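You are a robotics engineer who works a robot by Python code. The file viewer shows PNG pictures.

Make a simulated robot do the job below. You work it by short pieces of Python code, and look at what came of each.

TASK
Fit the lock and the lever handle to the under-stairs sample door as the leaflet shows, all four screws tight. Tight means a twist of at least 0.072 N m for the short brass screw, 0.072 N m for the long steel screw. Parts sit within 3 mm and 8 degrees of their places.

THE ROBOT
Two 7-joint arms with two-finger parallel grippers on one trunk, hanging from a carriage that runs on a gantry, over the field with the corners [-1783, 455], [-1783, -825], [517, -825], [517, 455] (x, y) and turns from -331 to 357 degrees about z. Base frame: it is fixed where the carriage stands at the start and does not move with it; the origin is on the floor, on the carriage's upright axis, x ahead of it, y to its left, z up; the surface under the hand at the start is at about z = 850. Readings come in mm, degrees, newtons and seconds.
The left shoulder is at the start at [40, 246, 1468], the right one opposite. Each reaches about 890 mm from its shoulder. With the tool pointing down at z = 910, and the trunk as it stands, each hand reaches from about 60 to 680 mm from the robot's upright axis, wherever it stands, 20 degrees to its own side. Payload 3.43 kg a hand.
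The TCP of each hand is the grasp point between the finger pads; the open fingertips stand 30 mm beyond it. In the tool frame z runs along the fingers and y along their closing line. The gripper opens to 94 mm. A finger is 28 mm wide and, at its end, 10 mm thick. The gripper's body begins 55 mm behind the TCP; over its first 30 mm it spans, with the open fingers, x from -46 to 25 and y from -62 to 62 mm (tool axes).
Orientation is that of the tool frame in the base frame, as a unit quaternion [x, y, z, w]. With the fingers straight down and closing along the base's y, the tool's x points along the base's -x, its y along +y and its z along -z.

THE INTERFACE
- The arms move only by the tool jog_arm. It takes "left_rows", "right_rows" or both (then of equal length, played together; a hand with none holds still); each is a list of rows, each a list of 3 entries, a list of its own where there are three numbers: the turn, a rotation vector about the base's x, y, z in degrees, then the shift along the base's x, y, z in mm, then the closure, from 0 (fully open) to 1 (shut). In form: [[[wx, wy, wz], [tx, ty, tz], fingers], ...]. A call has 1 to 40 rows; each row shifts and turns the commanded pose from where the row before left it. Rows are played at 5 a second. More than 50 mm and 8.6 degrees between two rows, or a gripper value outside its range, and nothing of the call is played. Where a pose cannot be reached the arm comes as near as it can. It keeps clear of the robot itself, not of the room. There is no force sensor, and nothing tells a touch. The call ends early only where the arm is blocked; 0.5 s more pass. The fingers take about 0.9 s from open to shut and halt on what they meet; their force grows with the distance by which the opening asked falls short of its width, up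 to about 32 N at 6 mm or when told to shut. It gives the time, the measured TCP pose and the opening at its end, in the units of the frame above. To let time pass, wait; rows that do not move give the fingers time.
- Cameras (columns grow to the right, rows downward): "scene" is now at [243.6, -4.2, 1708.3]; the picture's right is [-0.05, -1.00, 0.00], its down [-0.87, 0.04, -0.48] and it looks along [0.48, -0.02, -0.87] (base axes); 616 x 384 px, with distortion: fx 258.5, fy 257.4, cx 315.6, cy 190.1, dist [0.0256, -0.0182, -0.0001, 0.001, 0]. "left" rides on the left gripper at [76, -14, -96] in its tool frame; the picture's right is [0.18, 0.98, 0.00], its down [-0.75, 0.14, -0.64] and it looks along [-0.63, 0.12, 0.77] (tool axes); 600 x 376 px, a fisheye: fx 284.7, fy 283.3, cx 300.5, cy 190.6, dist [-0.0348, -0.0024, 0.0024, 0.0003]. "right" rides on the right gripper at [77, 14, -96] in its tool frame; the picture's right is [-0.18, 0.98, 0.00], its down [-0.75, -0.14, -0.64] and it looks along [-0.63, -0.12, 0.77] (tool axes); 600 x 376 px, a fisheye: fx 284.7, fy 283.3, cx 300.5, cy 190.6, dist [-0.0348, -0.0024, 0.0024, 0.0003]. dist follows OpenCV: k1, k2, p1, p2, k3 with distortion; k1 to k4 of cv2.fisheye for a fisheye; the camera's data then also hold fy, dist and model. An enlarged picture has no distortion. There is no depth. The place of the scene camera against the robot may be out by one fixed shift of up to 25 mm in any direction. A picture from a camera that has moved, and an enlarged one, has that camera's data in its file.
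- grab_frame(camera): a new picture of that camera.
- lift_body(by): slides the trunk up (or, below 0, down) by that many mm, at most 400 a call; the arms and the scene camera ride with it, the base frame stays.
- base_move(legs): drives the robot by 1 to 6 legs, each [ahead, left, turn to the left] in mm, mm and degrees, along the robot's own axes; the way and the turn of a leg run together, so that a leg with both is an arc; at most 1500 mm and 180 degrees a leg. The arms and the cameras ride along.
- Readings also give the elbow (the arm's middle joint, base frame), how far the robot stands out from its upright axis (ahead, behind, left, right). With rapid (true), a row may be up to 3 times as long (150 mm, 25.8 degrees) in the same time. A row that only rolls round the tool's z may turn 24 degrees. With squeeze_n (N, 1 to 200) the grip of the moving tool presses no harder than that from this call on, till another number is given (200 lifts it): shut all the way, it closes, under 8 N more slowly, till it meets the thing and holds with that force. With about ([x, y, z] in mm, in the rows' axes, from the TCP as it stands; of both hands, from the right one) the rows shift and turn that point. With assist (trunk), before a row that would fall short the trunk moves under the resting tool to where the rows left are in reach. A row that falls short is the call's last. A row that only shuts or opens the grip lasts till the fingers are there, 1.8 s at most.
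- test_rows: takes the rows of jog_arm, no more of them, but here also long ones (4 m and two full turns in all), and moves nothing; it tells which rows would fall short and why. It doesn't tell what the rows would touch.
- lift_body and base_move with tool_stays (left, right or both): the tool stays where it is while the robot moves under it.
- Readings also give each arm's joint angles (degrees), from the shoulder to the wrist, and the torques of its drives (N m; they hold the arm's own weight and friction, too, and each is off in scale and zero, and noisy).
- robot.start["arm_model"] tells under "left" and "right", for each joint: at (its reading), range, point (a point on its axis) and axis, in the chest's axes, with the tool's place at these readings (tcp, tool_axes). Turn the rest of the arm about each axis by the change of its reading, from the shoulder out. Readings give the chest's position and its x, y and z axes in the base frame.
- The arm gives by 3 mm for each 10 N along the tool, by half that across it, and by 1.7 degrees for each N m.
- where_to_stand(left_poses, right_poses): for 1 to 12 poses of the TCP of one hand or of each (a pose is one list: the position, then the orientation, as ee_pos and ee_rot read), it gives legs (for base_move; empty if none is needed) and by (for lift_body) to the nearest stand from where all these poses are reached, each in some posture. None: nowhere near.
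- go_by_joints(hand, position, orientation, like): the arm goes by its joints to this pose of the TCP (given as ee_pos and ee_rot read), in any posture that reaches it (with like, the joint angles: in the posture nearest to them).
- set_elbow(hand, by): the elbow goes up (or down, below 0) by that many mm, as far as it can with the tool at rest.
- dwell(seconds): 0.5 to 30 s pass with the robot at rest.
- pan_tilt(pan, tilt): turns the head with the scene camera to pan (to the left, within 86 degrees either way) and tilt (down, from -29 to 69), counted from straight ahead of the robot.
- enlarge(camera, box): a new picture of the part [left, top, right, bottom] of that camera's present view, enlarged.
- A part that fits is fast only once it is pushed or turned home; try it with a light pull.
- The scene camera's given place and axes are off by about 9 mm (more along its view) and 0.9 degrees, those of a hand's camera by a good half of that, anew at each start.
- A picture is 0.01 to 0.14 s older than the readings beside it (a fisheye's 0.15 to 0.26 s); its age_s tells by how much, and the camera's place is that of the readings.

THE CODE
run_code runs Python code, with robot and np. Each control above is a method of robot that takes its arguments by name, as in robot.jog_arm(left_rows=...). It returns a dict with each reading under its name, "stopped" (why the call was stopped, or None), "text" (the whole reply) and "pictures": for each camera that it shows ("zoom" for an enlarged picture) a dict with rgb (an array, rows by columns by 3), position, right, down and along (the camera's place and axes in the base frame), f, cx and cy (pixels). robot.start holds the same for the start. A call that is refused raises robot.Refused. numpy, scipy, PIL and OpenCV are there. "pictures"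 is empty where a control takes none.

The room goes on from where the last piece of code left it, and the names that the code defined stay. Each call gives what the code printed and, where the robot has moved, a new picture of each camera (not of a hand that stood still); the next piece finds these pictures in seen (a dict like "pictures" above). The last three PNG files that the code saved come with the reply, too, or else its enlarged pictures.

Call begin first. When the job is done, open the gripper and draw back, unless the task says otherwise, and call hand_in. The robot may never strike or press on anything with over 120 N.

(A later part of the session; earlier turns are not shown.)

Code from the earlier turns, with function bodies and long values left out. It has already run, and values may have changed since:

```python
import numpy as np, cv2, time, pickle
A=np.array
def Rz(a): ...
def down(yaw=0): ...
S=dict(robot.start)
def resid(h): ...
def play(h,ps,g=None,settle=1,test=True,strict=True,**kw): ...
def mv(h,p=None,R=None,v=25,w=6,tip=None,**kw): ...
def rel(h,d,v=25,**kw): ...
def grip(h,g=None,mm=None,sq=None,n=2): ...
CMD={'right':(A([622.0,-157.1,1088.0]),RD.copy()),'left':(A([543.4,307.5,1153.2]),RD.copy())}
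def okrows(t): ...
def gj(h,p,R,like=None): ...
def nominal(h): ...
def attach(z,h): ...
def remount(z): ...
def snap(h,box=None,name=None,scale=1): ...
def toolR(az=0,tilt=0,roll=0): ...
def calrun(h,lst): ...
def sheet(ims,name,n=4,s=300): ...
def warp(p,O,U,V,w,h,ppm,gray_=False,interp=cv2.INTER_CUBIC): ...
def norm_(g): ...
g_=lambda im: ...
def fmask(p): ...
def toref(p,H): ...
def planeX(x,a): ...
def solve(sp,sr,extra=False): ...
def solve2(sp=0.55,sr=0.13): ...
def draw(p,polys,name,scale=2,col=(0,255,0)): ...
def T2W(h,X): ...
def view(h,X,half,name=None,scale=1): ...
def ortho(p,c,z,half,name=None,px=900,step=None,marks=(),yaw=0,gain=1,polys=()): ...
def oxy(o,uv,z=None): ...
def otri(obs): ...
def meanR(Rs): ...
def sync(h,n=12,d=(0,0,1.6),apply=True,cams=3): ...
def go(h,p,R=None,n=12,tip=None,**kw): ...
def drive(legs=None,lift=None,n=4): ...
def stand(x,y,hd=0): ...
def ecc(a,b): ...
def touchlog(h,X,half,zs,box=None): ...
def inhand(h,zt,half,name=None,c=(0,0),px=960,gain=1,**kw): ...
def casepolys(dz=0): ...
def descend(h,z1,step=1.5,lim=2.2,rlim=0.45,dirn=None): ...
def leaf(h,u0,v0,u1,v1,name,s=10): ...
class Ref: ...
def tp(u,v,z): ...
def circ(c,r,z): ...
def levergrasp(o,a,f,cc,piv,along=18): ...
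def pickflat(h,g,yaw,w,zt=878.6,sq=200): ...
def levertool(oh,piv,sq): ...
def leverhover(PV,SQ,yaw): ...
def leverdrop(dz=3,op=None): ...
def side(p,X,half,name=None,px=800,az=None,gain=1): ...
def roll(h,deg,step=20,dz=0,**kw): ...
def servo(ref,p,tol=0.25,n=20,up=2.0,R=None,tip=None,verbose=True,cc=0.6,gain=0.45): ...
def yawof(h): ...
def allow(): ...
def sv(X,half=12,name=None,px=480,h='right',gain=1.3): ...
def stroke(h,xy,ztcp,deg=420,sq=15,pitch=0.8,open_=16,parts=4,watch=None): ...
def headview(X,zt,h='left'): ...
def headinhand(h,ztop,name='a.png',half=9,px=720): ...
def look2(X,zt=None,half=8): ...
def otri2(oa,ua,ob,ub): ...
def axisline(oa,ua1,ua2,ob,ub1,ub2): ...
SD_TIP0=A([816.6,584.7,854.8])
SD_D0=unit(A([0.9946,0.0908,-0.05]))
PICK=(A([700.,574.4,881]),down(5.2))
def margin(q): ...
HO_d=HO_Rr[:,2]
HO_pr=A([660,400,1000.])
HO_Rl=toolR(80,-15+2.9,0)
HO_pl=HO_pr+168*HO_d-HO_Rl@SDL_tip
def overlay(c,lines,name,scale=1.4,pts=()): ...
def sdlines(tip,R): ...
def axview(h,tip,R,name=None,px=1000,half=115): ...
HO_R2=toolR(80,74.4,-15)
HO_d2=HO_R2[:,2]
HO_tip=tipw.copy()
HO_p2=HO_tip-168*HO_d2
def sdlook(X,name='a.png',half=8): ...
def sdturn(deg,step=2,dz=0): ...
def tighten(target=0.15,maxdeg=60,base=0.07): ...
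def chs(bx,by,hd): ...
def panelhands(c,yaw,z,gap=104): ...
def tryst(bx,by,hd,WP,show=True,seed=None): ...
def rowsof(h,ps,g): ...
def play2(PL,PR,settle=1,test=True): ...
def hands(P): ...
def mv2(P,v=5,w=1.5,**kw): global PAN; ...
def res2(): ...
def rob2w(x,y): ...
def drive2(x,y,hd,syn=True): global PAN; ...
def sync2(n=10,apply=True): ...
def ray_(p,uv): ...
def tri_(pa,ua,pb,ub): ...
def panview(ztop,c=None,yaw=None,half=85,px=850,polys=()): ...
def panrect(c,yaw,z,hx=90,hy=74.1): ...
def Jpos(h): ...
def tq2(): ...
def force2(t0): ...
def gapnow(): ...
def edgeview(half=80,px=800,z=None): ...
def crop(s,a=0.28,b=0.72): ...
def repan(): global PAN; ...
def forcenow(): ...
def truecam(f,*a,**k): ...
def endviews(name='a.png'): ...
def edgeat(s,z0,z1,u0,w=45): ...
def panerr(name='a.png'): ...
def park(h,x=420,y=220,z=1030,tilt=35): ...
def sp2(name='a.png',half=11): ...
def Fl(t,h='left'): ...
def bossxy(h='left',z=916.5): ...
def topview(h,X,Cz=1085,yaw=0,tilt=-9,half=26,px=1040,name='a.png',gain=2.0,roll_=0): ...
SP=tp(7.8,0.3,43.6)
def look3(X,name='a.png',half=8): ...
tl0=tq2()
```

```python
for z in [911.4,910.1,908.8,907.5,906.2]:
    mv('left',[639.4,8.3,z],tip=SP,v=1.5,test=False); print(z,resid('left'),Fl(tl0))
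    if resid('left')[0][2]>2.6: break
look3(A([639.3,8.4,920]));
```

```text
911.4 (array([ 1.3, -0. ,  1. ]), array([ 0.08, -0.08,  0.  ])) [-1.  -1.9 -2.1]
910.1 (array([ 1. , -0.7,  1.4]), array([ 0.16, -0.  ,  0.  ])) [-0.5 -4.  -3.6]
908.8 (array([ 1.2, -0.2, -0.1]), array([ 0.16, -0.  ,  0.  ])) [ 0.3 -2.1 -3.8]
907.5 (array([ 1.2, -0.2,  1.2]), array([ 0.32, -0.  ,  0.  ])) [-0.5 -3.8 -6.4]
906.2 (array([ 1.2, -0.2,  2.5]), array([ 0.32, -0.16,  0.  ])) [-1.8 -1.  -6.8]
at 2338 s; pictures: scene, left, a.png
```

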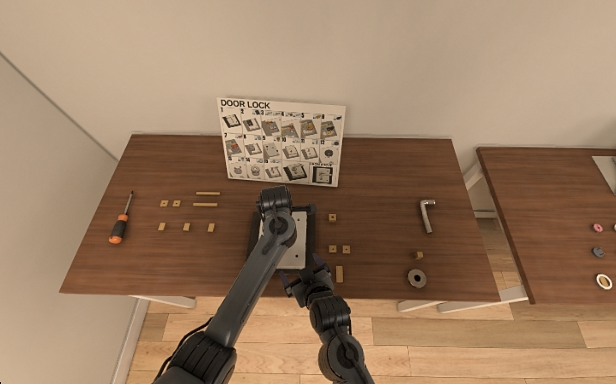

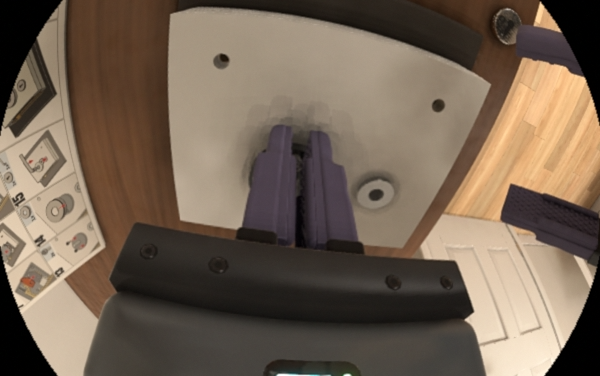

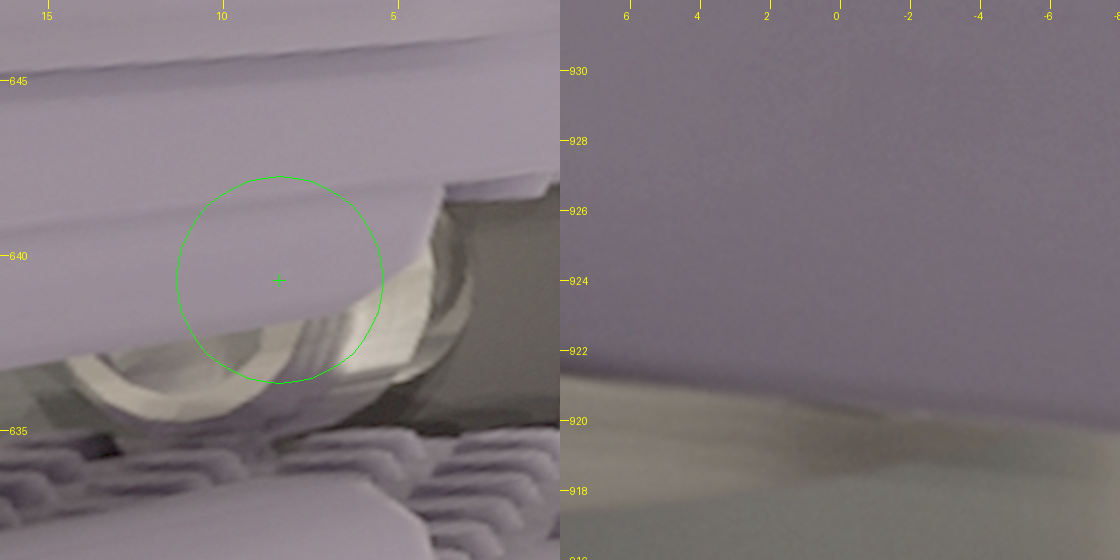

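```python
mv('left',[639.4,8.3,908.5],tip=SP,v=1.5,test=False)
grip('left',mm=17,n=3); rel('left',[0,-2,10],v=3,test=False); rel('left',[0,-3,30],v=8)
s=sv(A([641,27,928]),28,'a.png',px=840,gain=1.7)
```

```text
at 2343 s; pictures: scene, left, a.png
```

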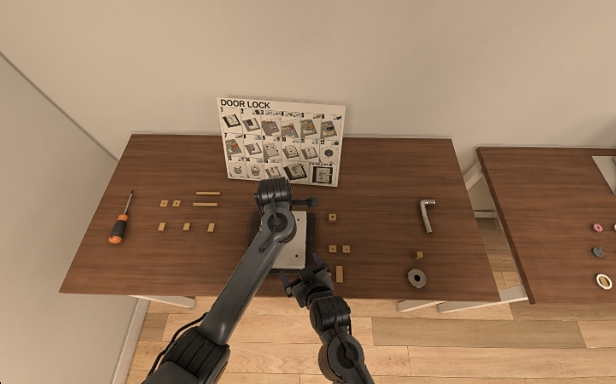

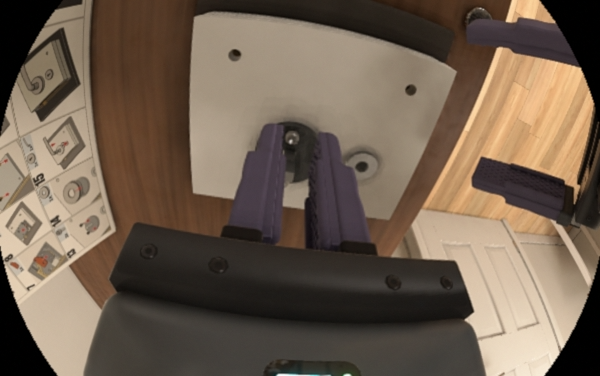

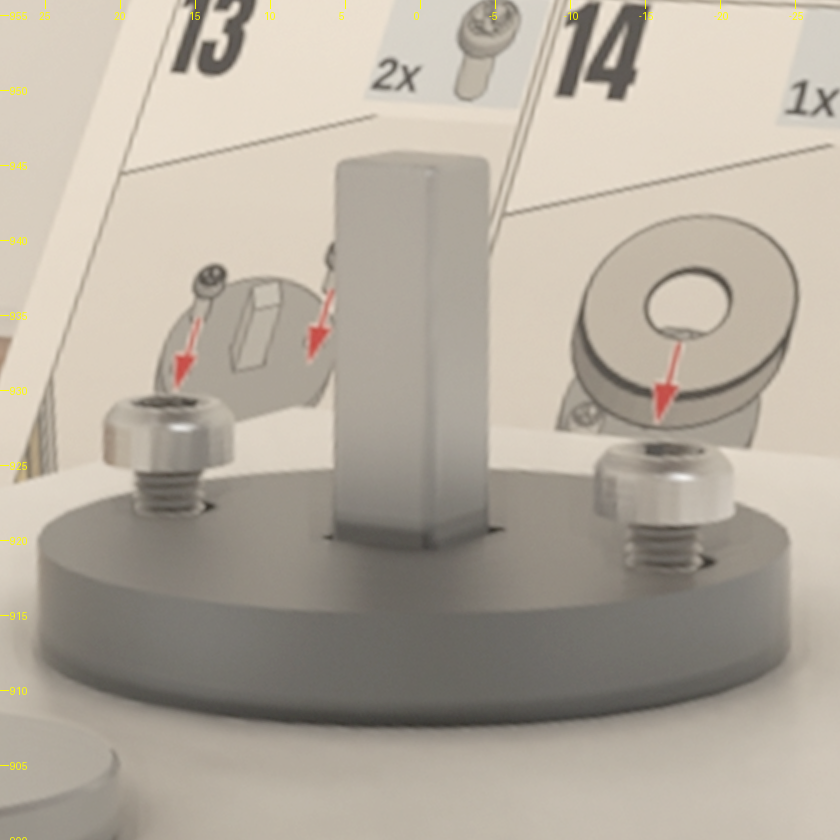

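```python
mv('left',[640,60,1000],toolR(0,10,-60),v=12,w=7); mv('left',[580,100,1020],toolR(0,30,0),v=15,w=7)
mv('right',[560,-270,1030],toolR(30,45,0),v=20)
stand(192,310)
print(CMD['left'][0],CMD['right'][0])
mv('right',[640,250,1040],toolR(75,45,0),v=20)
grip('left',mm=50,sq=200,n=2)
mv('left',[690,570,975],down(5.2),v=20); print(go('left',[700,574.4,925],down(5.2),v=12))
o=ortho(view('left',[700,575,862],90),(700,574.4),861,90,'a.png',px=900,gain=1.4,marks=[(700,574.4)],polys=[A([SD_TIP0,SD_TIP0-203*SD_D0])])
```

```text
drive None [194.4, 307.5, 0.6] [192.6, 308.0, 1467.6] []
[ 635.5   513.33 1020.45] [ 613.17  144.55 1029.67]
(array([ 0.13, -0.43, -0.88]), array([ 0.16, -0.15, -0.24]))
at 2372 s; pictures: scene, right, left, a.png
```

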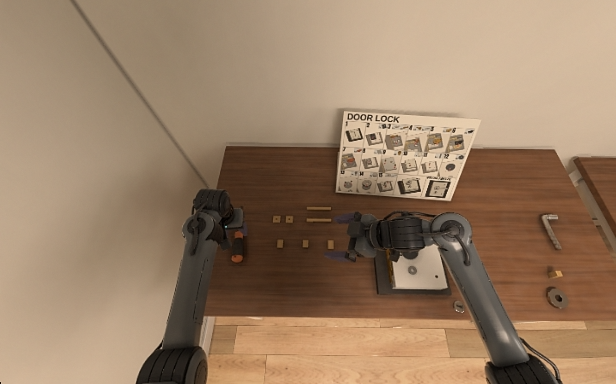

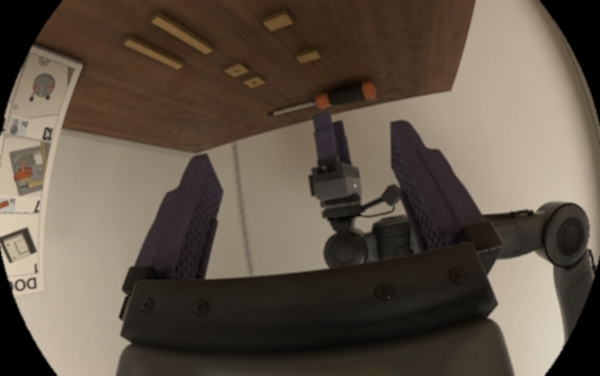

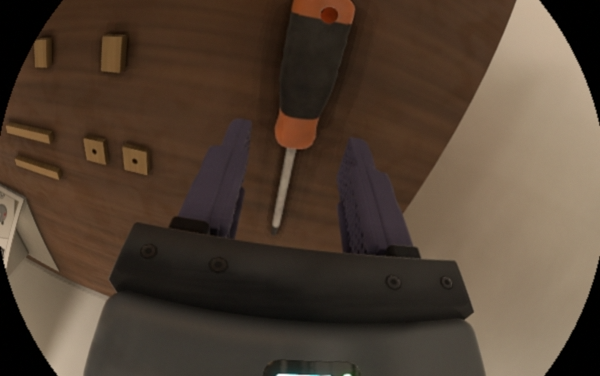

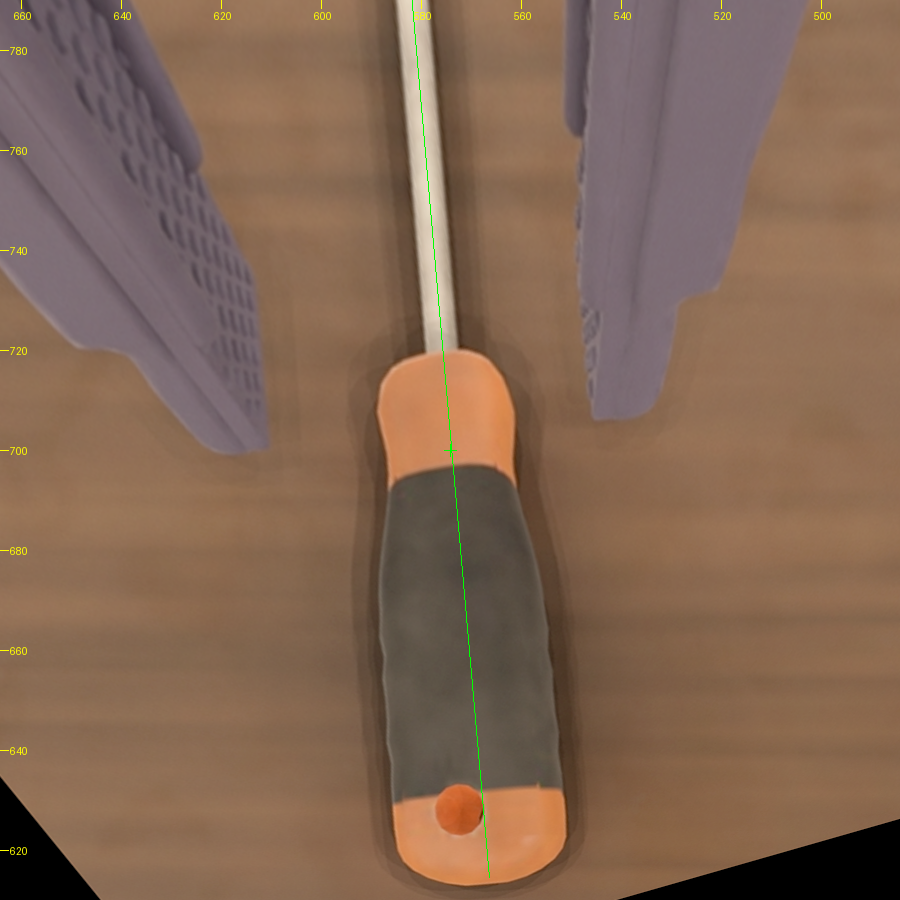

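```python
grip('left',mm=42,n=2)
mv('left',[700,574.4,890],v=8); mv('left',PICK[0],v=3); print(resid('left'))
print(grip('left',1,sq=12,n=4)); w=grip('left',1,sq=200,n=3); print(w); assert 24<w<29
rel('left',[0,0,8],v=2); rel('left',[0,0,12],v=4,settle=2)
mv('left',[700,574.4,960],v=12); mv('left',[680,500,1000],down(45),v=15,w=5)
print(go('left',HO_pl,HO_Rl,v=12,w=5),S['left_joint angles'])
mv('right',HO_p2-140*HO_d2,HO_R2,v=15,w=5); grip('right',mm=52,sq=200,n=3)
print(go('right',HO_p2-80*HO_d2,v=10),S['right_joint angles'])
L=sdlines(HO_tip,HO_R2)
cL=view('left',HO_pr,70); cR=view('right',HO_pr+50*HO_d,110)
sheet([overlay(cL,L,None),overlay(cR,L,None)],'a.png',2,700)
```

```text
(array([ 0.6, -0.2,  0.3]), array([-0.24,  0.33,  0.3 ]))
27.2
26.7
(array([-0.17,  0.82, -0.16]), array([-0.3 ,  0.05,  0.33])) [10.8, -6.9, -8.8, 91.8, 26.7, -105.3, 63.2]
(array([0.7 , 0.77, 0.11]), array([-0.02, -0.13,  0.16])) [12.1, 14.5, -22.2, 79.2, -61.1, 2.2, -10.3]
at 2407 s; pictures: scene, right, left, a.png
```

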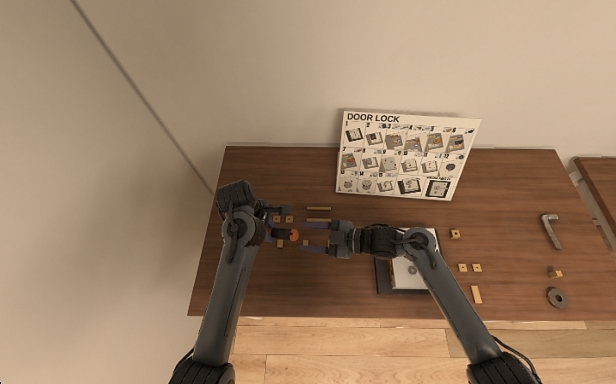

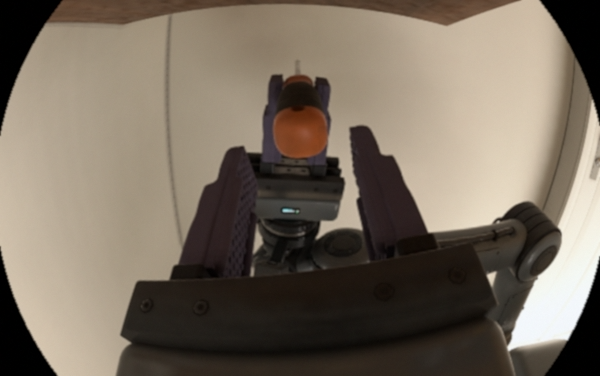

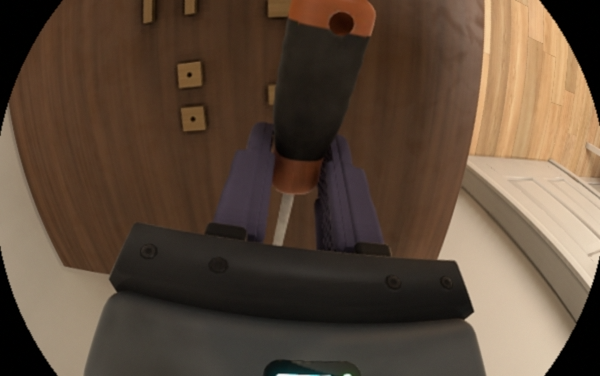

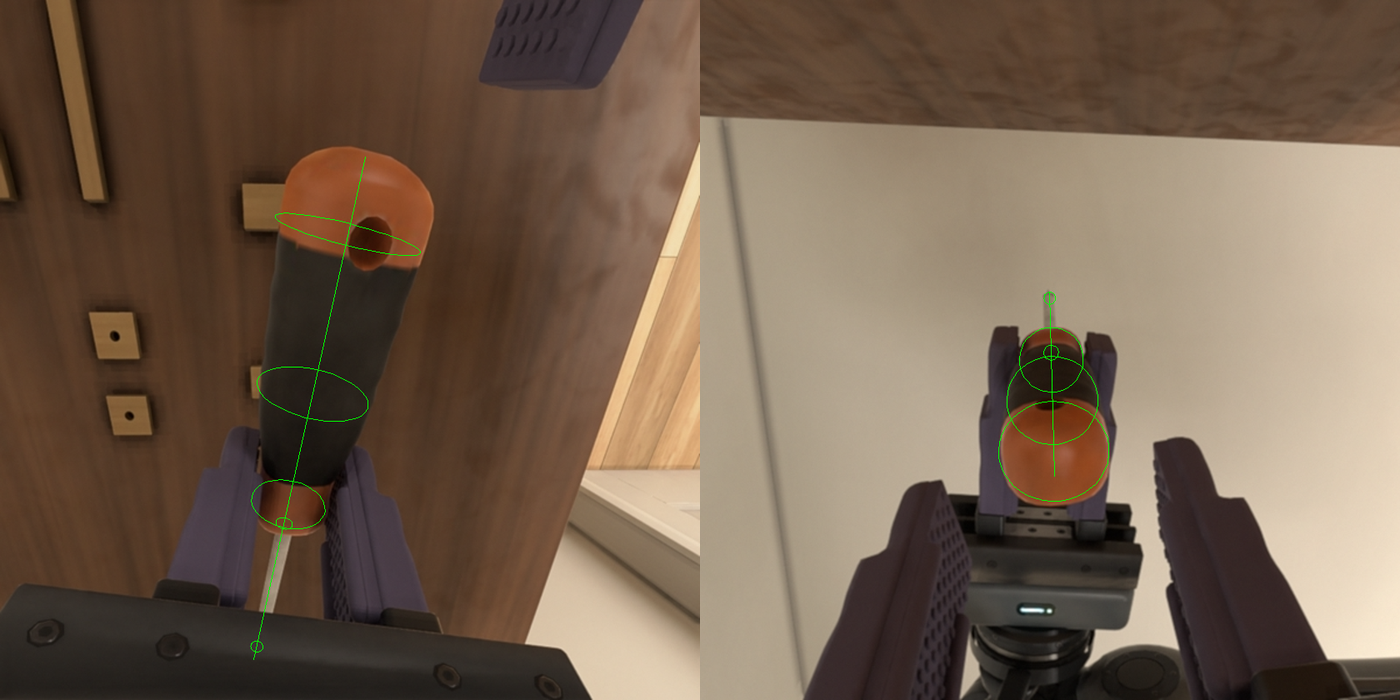

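```python
mv('right',HO_p2-20*HO_d2,v=10); print(go('right',HO_p2-6*HO_d2,v=5)); mv('right',HO_p2,v=3); print(resid('right'),resid('left'))
print(grip('right',1,sq=10,n=4)); w=grip('right',1,sq=200,n=3); print(w,resid('right'),resid('left'))
assert 29<w<35
grip('left',mm=48,n=3); print(S['right_opening'])
rel('left',-35*HO_Rl[:,2],v=6); rel('left',-15*HO_Rl[:,2]+A([0,30,0]),v=10)
t=inhand('right',168,12,'a.png',px=720,gain=1.0,marks=[(0,0,-168)])
mv('left',[680,600,1060],toolR(60,0,0),v=20,w=6)
mv('left',[700,640,1040],toolR(-20,45,0),v=20,w=6)
stand(5,235)
print(CMD['left'][0],CMD['right'][0])
```

```text
(array([-0.4 , -0.42, -0.39]), array([-0.02, -0.12,  0.16]))
(array([ 0.32, -0.86, -0.2 ]), array([ 0.08,  0.2 , -0.26])) (array([ 0.95,  0.24, -0.97]), array([ 0.2 ,  0.04, -0.21]))
32.6
32.1 (array([ 0.62,  1.14, -0.6 ]), array([ 0.05,  0.23, -0.04])) (array([ 1.45,  0.24, -1.07]), array([ 0.37,  0.05, -0.05]))
32.4
drive None [4.8, 234.9, 0.4] [2.5, 235.9, 1468.7] []
[ 509.85  567.23 1040.12] [ 470.35  327.8  1000.83]
at 2437 s; pictures: scene, right, left, a.png
```

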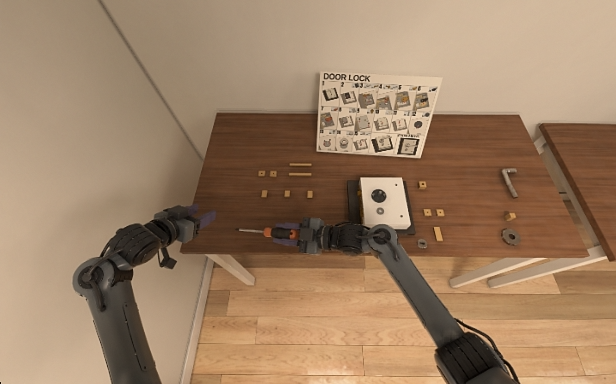

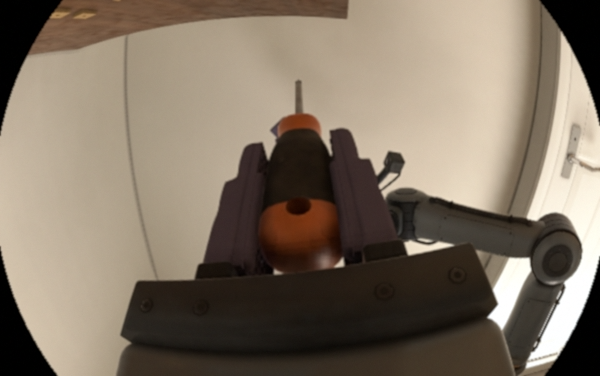

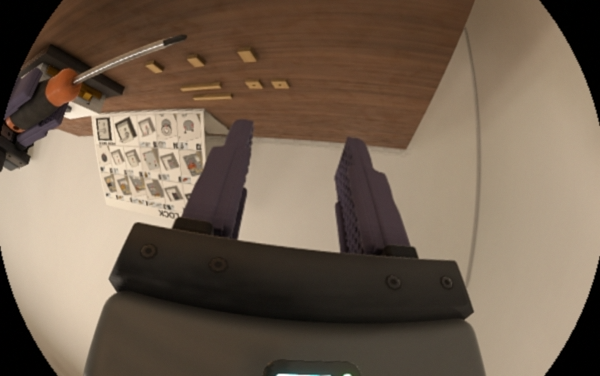

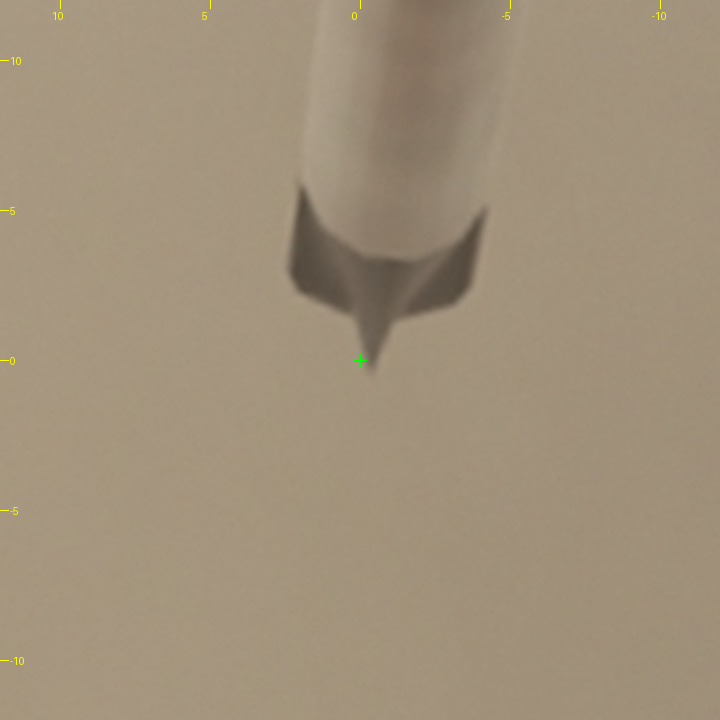

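```python
ST=tp(1.9,-0.7,168.6)
mv('right',[550,260,955],toolR(50,35,0),tip=ST,v=15,w=5); print(S['right_joint angles'])
mv('right',[645,125,945],down(10),tip=ST,v=15,w=4); print(S['right_joint angles'])
mv('right',[641,70,945],down(30),tip=ST,v=10,w=5); print(S['right_joint angles'],allow())
mv('left',[520,300,1010],toolR(-40,45,0),v=25); grip('left',0,n=1)
print(go('left',[520,135,970],toolR(-38,45,0),v=15),S['left_joint angles'])
roll('right',-240,step=15); print(yawof('right'),S['right_joint angles'],allow())
print(go('right',[641,60,940],tip=ST,v=5))
ims=[];yw=[]
for i in range(8):
    if i: sdturn(45,step=45) if False else mv('right',[641,60,940],CMD['right'][1]@Rz(45 if i<7 else 30),tip=ST,w=8,test=False)
    ims.append(sv(A([641,60,942]),7,None,px=300,h='left',gain=1.6)); print(round(yawof('right')),resid('right'),S['right_joint angles'])
sheet(ims,'a.png',4,300); s=sv(A([641,37,930]),28,'b.png',px=700,h='left',gain=1.6); print(s['p']['C'])
```

```text
[20.9, 16.3, -23.3, 104.7, -78.8, -52.4, 62.6]
[80.4, -0.2, -83.1, 23.8, -83.7, -10.1, 103.1]
[83.5, 10.6, -95.3, 39.8, -81.1, 1.1, 90.2] [' [80.0, -290.0]']
(array([ 0.83, -0.19,  1.43]), array([ 0.21, -0.06,  0.22])) [7.5, -9.1, -31.1, 77.7, -2.6, -44.0, -5.3]
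-90.00000000000003 [96.4, 9.3, -129.8, 54.2, -60.2, 26.7, -129.6] [' [320.0, -50.0]']
(array([-0.63, -0.69,  1.53]), array([ 0.02, -0.33, -0.04]))
-90 (array([ 1.3,  0.8, -0.2]), array([0.08, 0.08, 0.  ])) [94.4, 9.1, -127.8, 50.3, -62.6, 26.4, -133.4]
-135 (array([ 0.76,  0.15, -0.3 ]), array([ 0.15, -0.06,  0.03])) [90.3, 10.2, -116.8, 45.6, -70.3, 18.8, -96.1]
180 (array([0.4, 0.6, 0.4]), array([ 0.34, -0.11,  0.34])) [86.9, 10.8, -108.5, 42.1, -74.5, 12.1, -56.3]
135 (array([ 0.95,  0.44, -0.5 ]), array([ 0.12, -0.3 ,  0.08])) [87.2, 11.2, -109.3, 43.4, -73.8, 12.2, -10.3]
90 (array([-0.7,  0.6,  0. ]), array([-0.08, -0.08,  0.  ])) [86.9, 11.5, -108.1, 43.7, -74.6, 11.2, 34.5]
45 (array([-0.66,  1.05, -0.3 ]), array([-0.15,  0.06,  0.18])) [88.1, 11.5, -109.9, 45.1, -74.2, 12.6, 80.9]
0 (array([ 0.1,  0.9, -1. ]), array([-0.23,  0.  ,  0.34])) [87.7, 11.2, -109.3, 44.5, -74.4, 12.1, 125.5]
-30 (array([-0.5 ,  0.24, -0.7 ]), array([-0.19,  0.17,  0.09])) [86.1, 11.0, -105.2, 42.4, -76.5, 8.9, 153.3]
[412.45 203.13 984.76]
at 2492 s; pictures: scene, right, left, a.png, b.png
```

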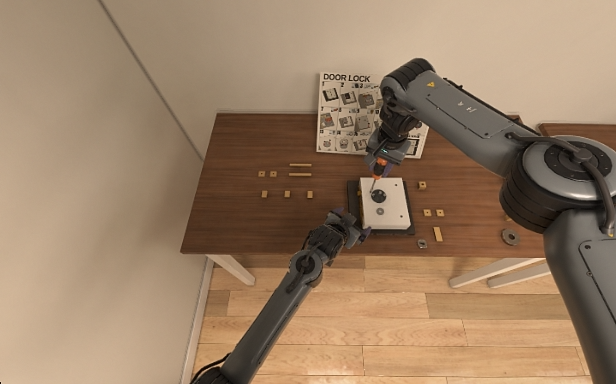

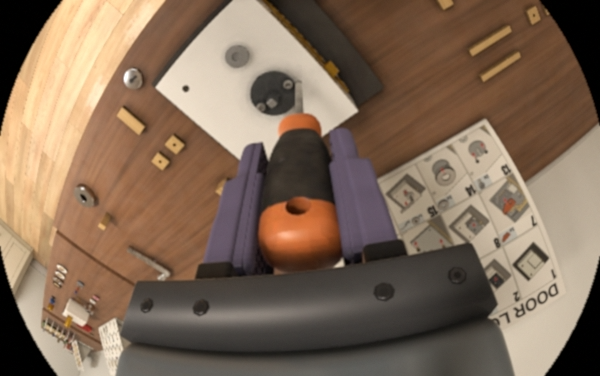

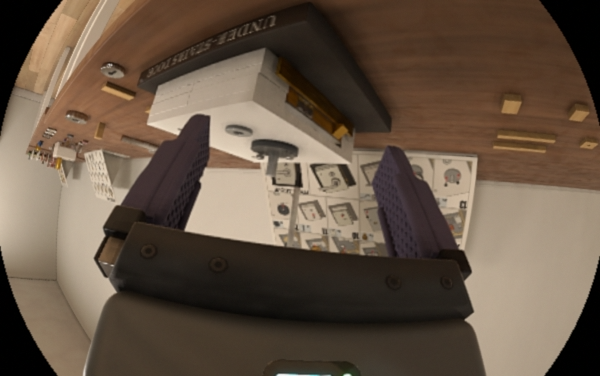

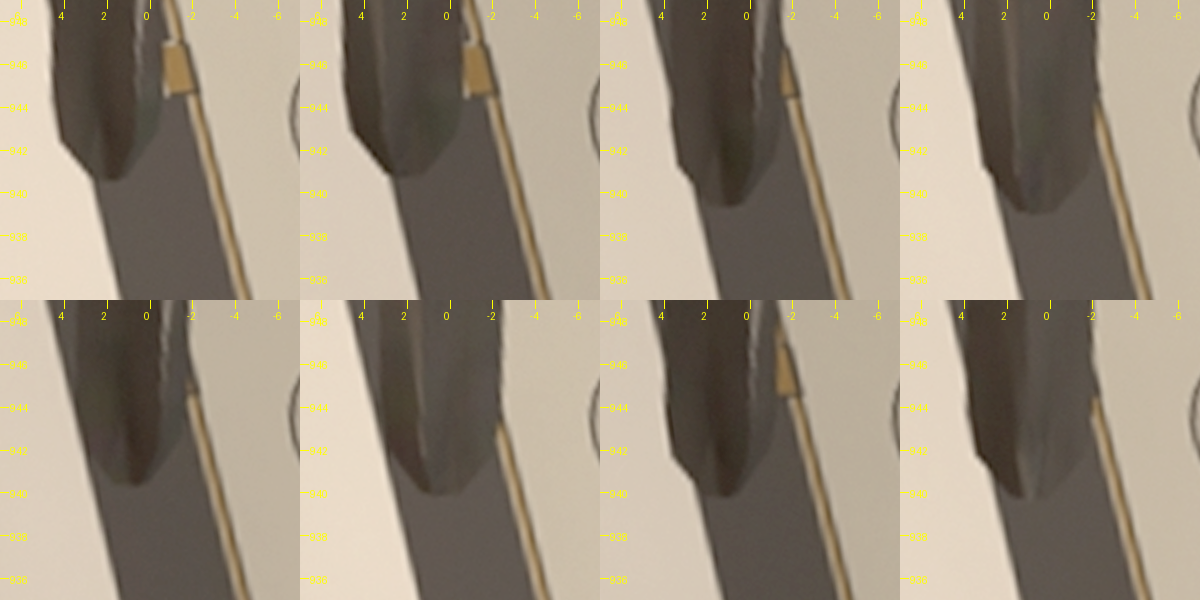

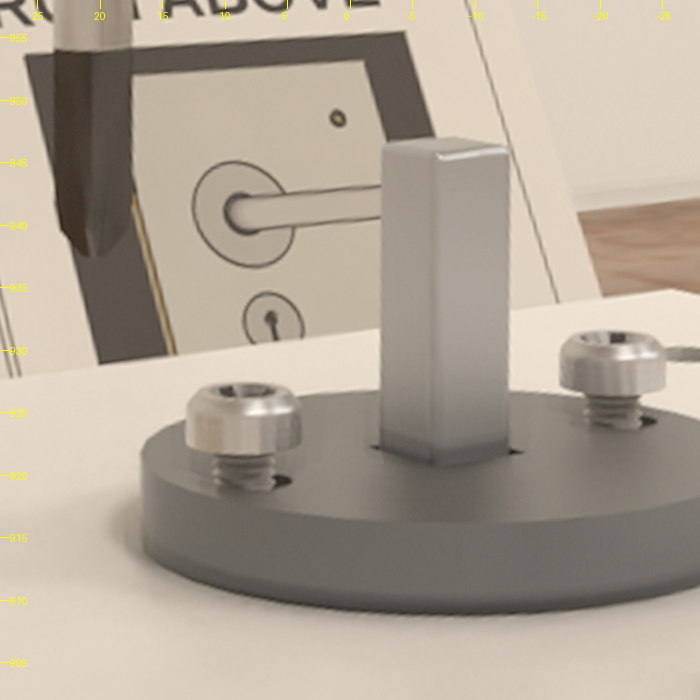

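```python
ST=tp(1.3,-0.6,168.6)
def sdroll(deg,dz=0,step=12,settle=1):
    p,R=CMD['right']; X=p+R@ST; n=int(np.ceil(abs(deg)/step)); ps=[]
    for i in range(1,n+1):
        R2=R@Rz(deg*i/n); ps.append((X+A([0,0,dz])*i/n-R2@ST,R2))
    play('right',ps,settle=settle,test=False,strict=False)
def sdlook(X,name='a.png',half=8):
    a=sv(A([X[0],X[1],X[2]]),half,None,px=560,h='left',gain=1.3)
    zt=CMD['right'][0][2]-X[2]; u,v=-ST[0],ST[1]
    b=inhand('right',zt,half,None,px=560,gain=1.2,marks=[(u,v,-zt)],polys=[circ((u,v),4.5,-zt-1)])
    if name: sheet([a,b],name,2,560)
    return a,b
sdroll(-300,step=8); print(yawof('right'))
print(go('right',[641,47,937],down(-90),tip=ST,v=5),S['right_joint angles'])
XL=A([641,47,927.]); sdlook(XL,half=10);
```

```text
-90.00000000000009
(array([ 1.3 ,  0.46, -0.08]), array([-0.18,  0.35, -0.28])) [94.3, 11.2, -128.8, 52.1, -60.5, 25.9, -133.5]
at 2509 s; pictures: scene, right, a.png
```

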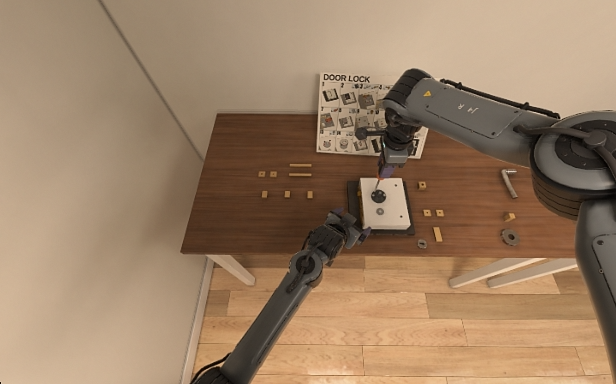

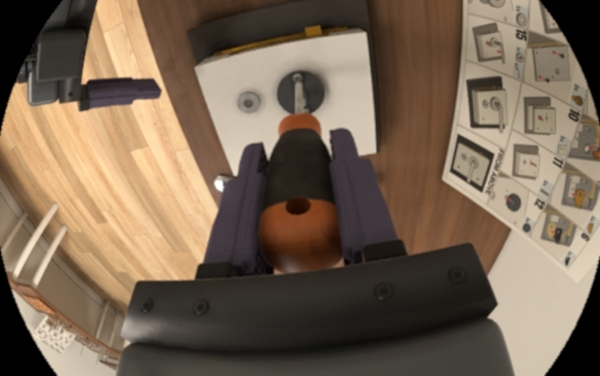

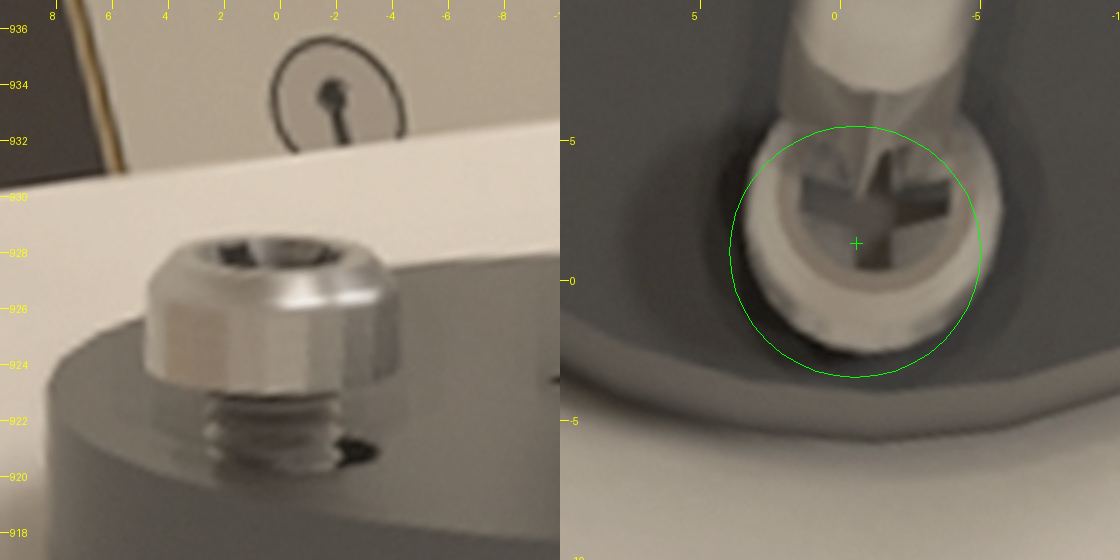

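```python
XL=A([640.4,45.3,927.3])
mv('right',[XL[0],XL[1],932],down(-86),tip=ST,v=2,test=False)
mv('right',[XL[0],XL[1],928],tip=ST,v=2,test=False); ims=list(sdlook(XL,None)); print(resid('right'))
mv('right',[XL[0],XL[1],924],tip=ST,v=1,test=False); print(resid('right'))
ims+=sdlook(XL,None); sheet(ims,'a.png',2,480)
```

```text
(array([-1.11, -0.64,  0.1 ]), array([ 0.33, -0.15,  0.05]))
(array([-0.81, -0.44,  1.  ]), array([ 0.57, -0.06,  0.13]))
at 2511 s; pictures: scene, right, a.png
```

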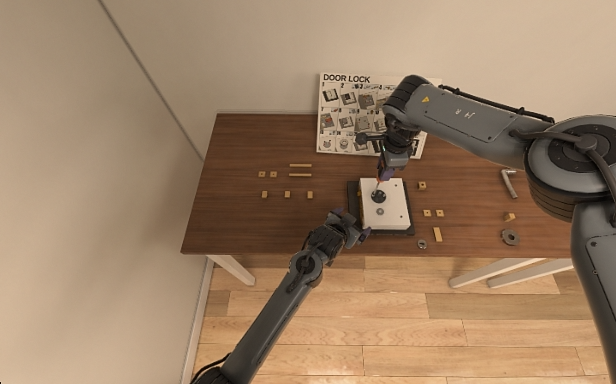

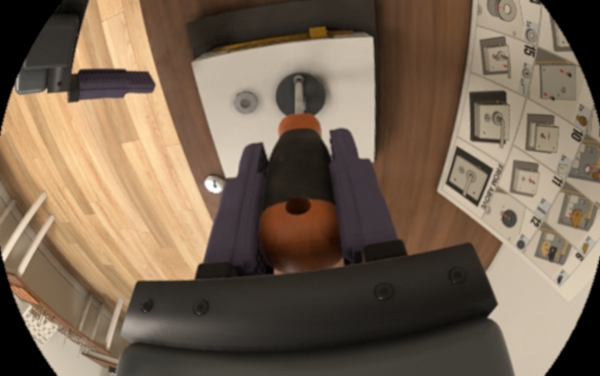

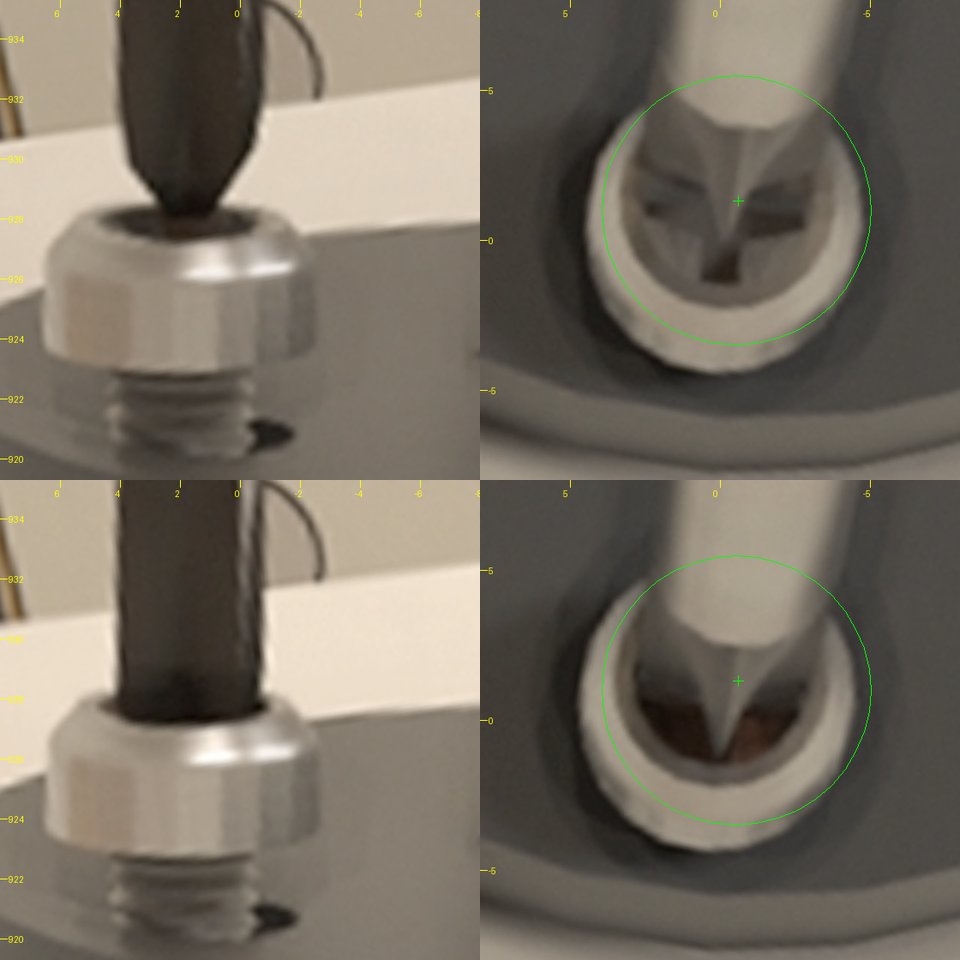

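```python
mv('right',[XL[0],XL[1]+0.2,923],tip=ST,v=1,test=False)
def drivestroke(X,deg=270,seg=45,lim=0.12,look=True):
    ims=[];done=0
    while done<deg:
        sdroll(seg,dz=-0.8*seg/360,step=9); done+=seg; t=S['right_joint torques'][6]-0.07; e=resid('right')
        print(done,round(t,2),e[0].round(1),e[1].round(1))
        if look: ims.append(sv(A([X[0],X[1],925.]),8,None,px=300,h='left',gain=1.3))
        if t>lim: break
    return done,ims
done,ims=drivestroke(XL); ims+=list(sdlook(XL-[0,0,0.6],None)); sheet(ims,'a.png',4,300); print(S['right_joint angles'])
```

```text
45 0.01 [-0.2  0.5  2.7] [ 0.1 -0.2  0.4]
90 -0.03 [-1.1  1.   1.2] [ 0.2 -0.2  0.4]
135 -0.02 [-1.   1.2  2.4] [ 0.2 -0.2  0.4]
180 0.01 [1.  0.3 1.1] [0.5 0.2 0.1]
225 -0.04 [-0.2  0.2  1.6] [ 0.3 -0.   0. ]
270 -0.03 [-0.5 -0.6  1.6] [0.3 0.  0.4]
[85.6, 12.9, -108.8, 43.8, -72.8, 11.5, 119.4]
at 2521 s; pictures: scene, right, a.png
```

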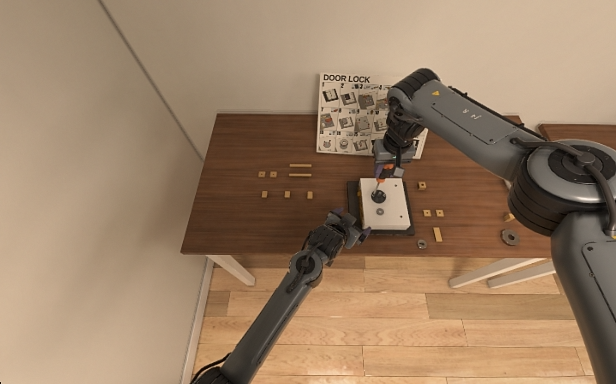

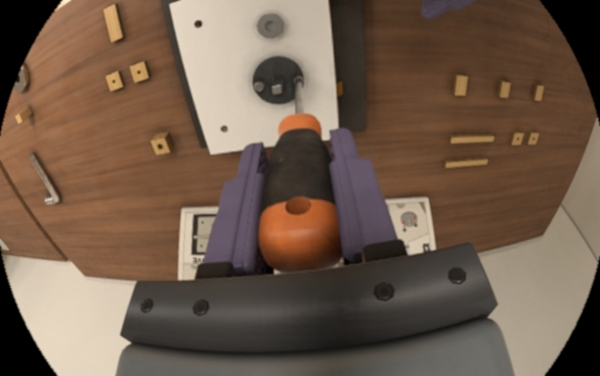

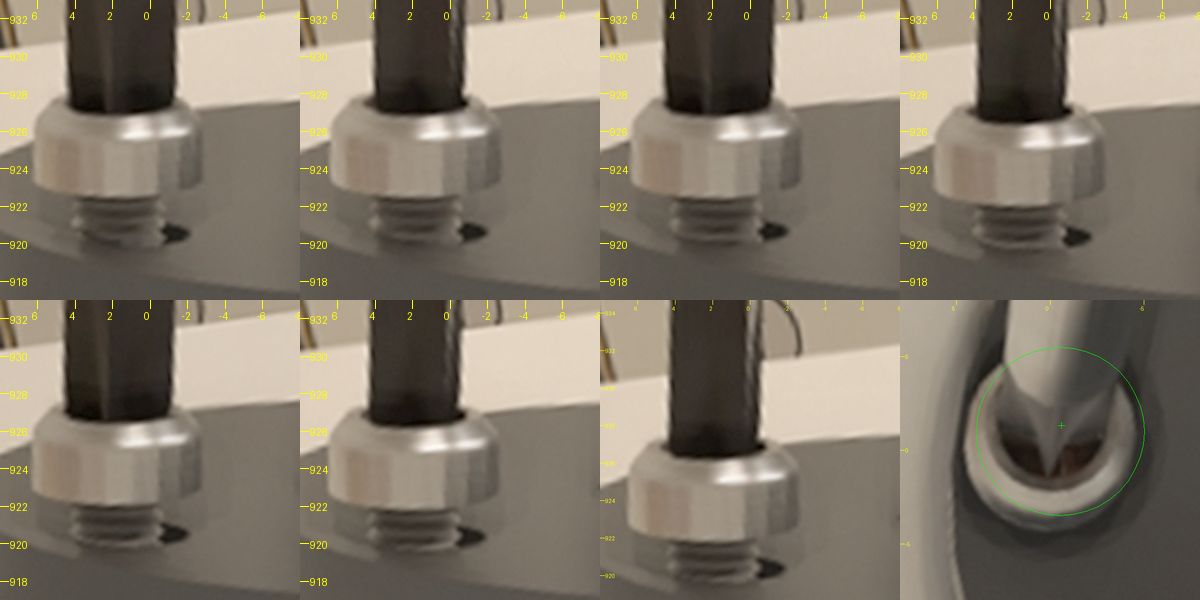

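```python
def reseat(X,ztip,unwind=270):
    """ztip: true height of the seated tip"""
    x=T2W('right',ST)[0]
    mv('right',[X[0],X[1],x[2]+4],tip=ST,v=2,test=False); mv('right',[X[0],X[1],ztip+9],tip=ST,v=3,test=False)
    sdroll(-unwind,step=8.4,settle=2)
    mv('right',[X[0],X[1],ztip+4],tip=ST,v=2,test=False); a=sv(A([X[0],X[1],ztip+2]),8,None,px=300,h='left',gain=1.3)
    mv('right',[X[0],X[1],ztip-0.5],tip=ST,v=1.2,test=False); mv('right',[X[0],X[1],ztip-2],tip=ST,v=1,test=False)
    e=resid('right')[0]; print('seat',e); return e[2],[a]+list(sdlook(A([X[0],X[1],ztip+2.4]),None))
XL=A([640.4,45.5,927.3]); zt=925-0.6; IM=[]
for k in range(3):
    lag,ims=reseat(XL,zt); IM+=ims
    if lag>3.9: print('not seated'); break
    done,ims=drivestroke(XL,seg=90); IM.append(ims[-1]); zt-=0.8*done/360
    if done<270: break
sheet(IM,'a.png',4,300); print(zt)
```

```text
seat [ 1.19 -0.54  2.2 ]
90 -0.02 [0.6 0.2 2.5] [ 0.3 -0.1 -0.1]
180 0.0 [1.5 0.7 1.9] [ 0.2  0.  -0. ]
270 0.01 [ 0.2 -0.8  1.7] [0.3 0.4 0.1]
seat [-2.01  1.36  2.  ]
90 -0.02 [0.5 0.8 2. ] [ 0.1 -0.1 -0.1]
180 0.01 [0.6 0.6 2.6] [-0.   0.2  0.1]
270 -0.03 [-1.2 -1.   1.5] [0.2 0.  0.1]
seat [-0.41  0.96  1.2 ]
90 0.01 [1.3 0.1 1.6] [ 0.3 -0.1 -0.1]
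180 -0.04 [ 0.9 -0.6  1.5] [0.  0.  0.1]
270 0.02 [0.3 1.3 2.7] [0.2 0.2 0. ]
922.5999999999999
at 2579 s; pictures: scene, a.png
```

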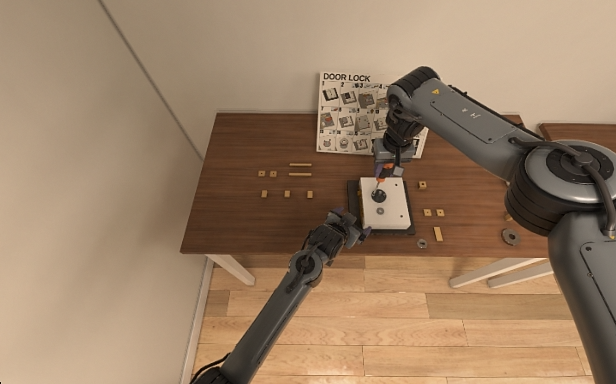

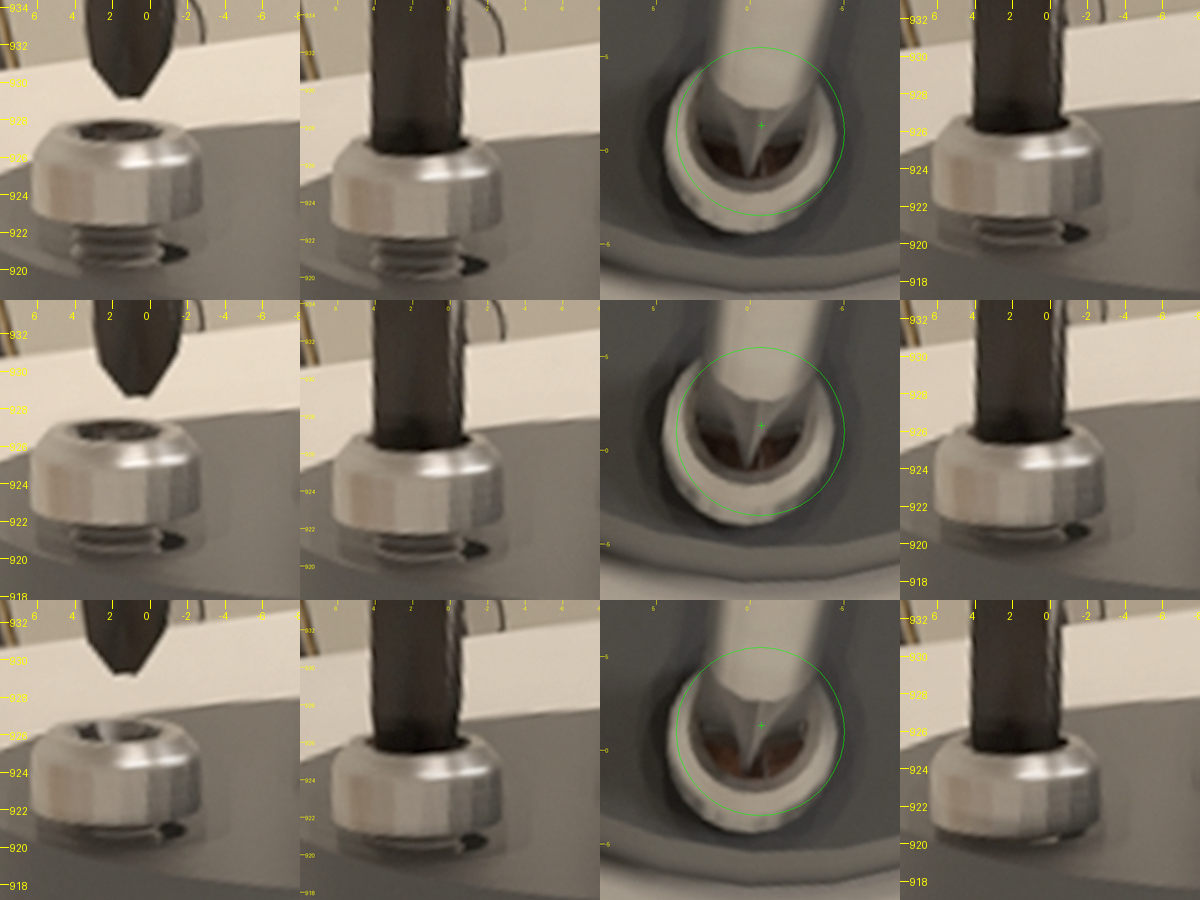

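```python
def finestroke(X,deg=270,seg=15,lim=0.07):
    T=[];done=0
    while done<deg:
        sdroll(seg,dz=-0.8*seg/360,step=7.5); done+=seg; T.append(round(S['right_joint torques'][6]-0.07,2))
        if len(T)>=2 and np.mean(T[-2:])>lim: break
    print(T,done,resid('right')); return done,T
lag,IM=reseat(XL,zt); assert lag<3.9
done,T=finestroke(XL); zt-=0.8*done/360; IM+=[sdlook(XL-[0,0,3],None)[0]]
if done>=270 and np.mean(T[-2:])<=0.07:
    lag,ims=reseat(XL,max(zt,922.0)); IM+=ims; assert lag<3.9
    done,T=finestroke(XL); IM+=[sdlook(XL-[0,0,3],None)[0]]
sheet(IM,'a.png',4,300); print(zt,yawof('right'),allow())
```

```text
seat [-0.91  0.76  3.1 ]
[0.01, -0.03, 0.0, -0.04, -0.05, -0.01, -0.05, 0.02, -0.05, 0.0, 0.0, -0.05, -0.06, -0.02, -0.05, -0.04, -0.03, 0.01] 270 (array([ 0.14, -0.21,  1.8 ]), array([0.11, 0.12, 0.24]))
seat [-0.21  1.56  2.4 ]
[-0.03, -0.05, 0.01, 0.02, 0.01, 0.03, 0.02, 0.0, 0.05, 0.01, 0.06, 0.02, 0.09, 0.02, 0.05, 0.14] 240 (array([1.61, 0.73, 2.63]), array([0.08, 0.14, 0.3 ]))
921.9999999999999 34.0 [' [90.0, -290.0]']
at 2631 s; pictures: scene, right, a.png
```

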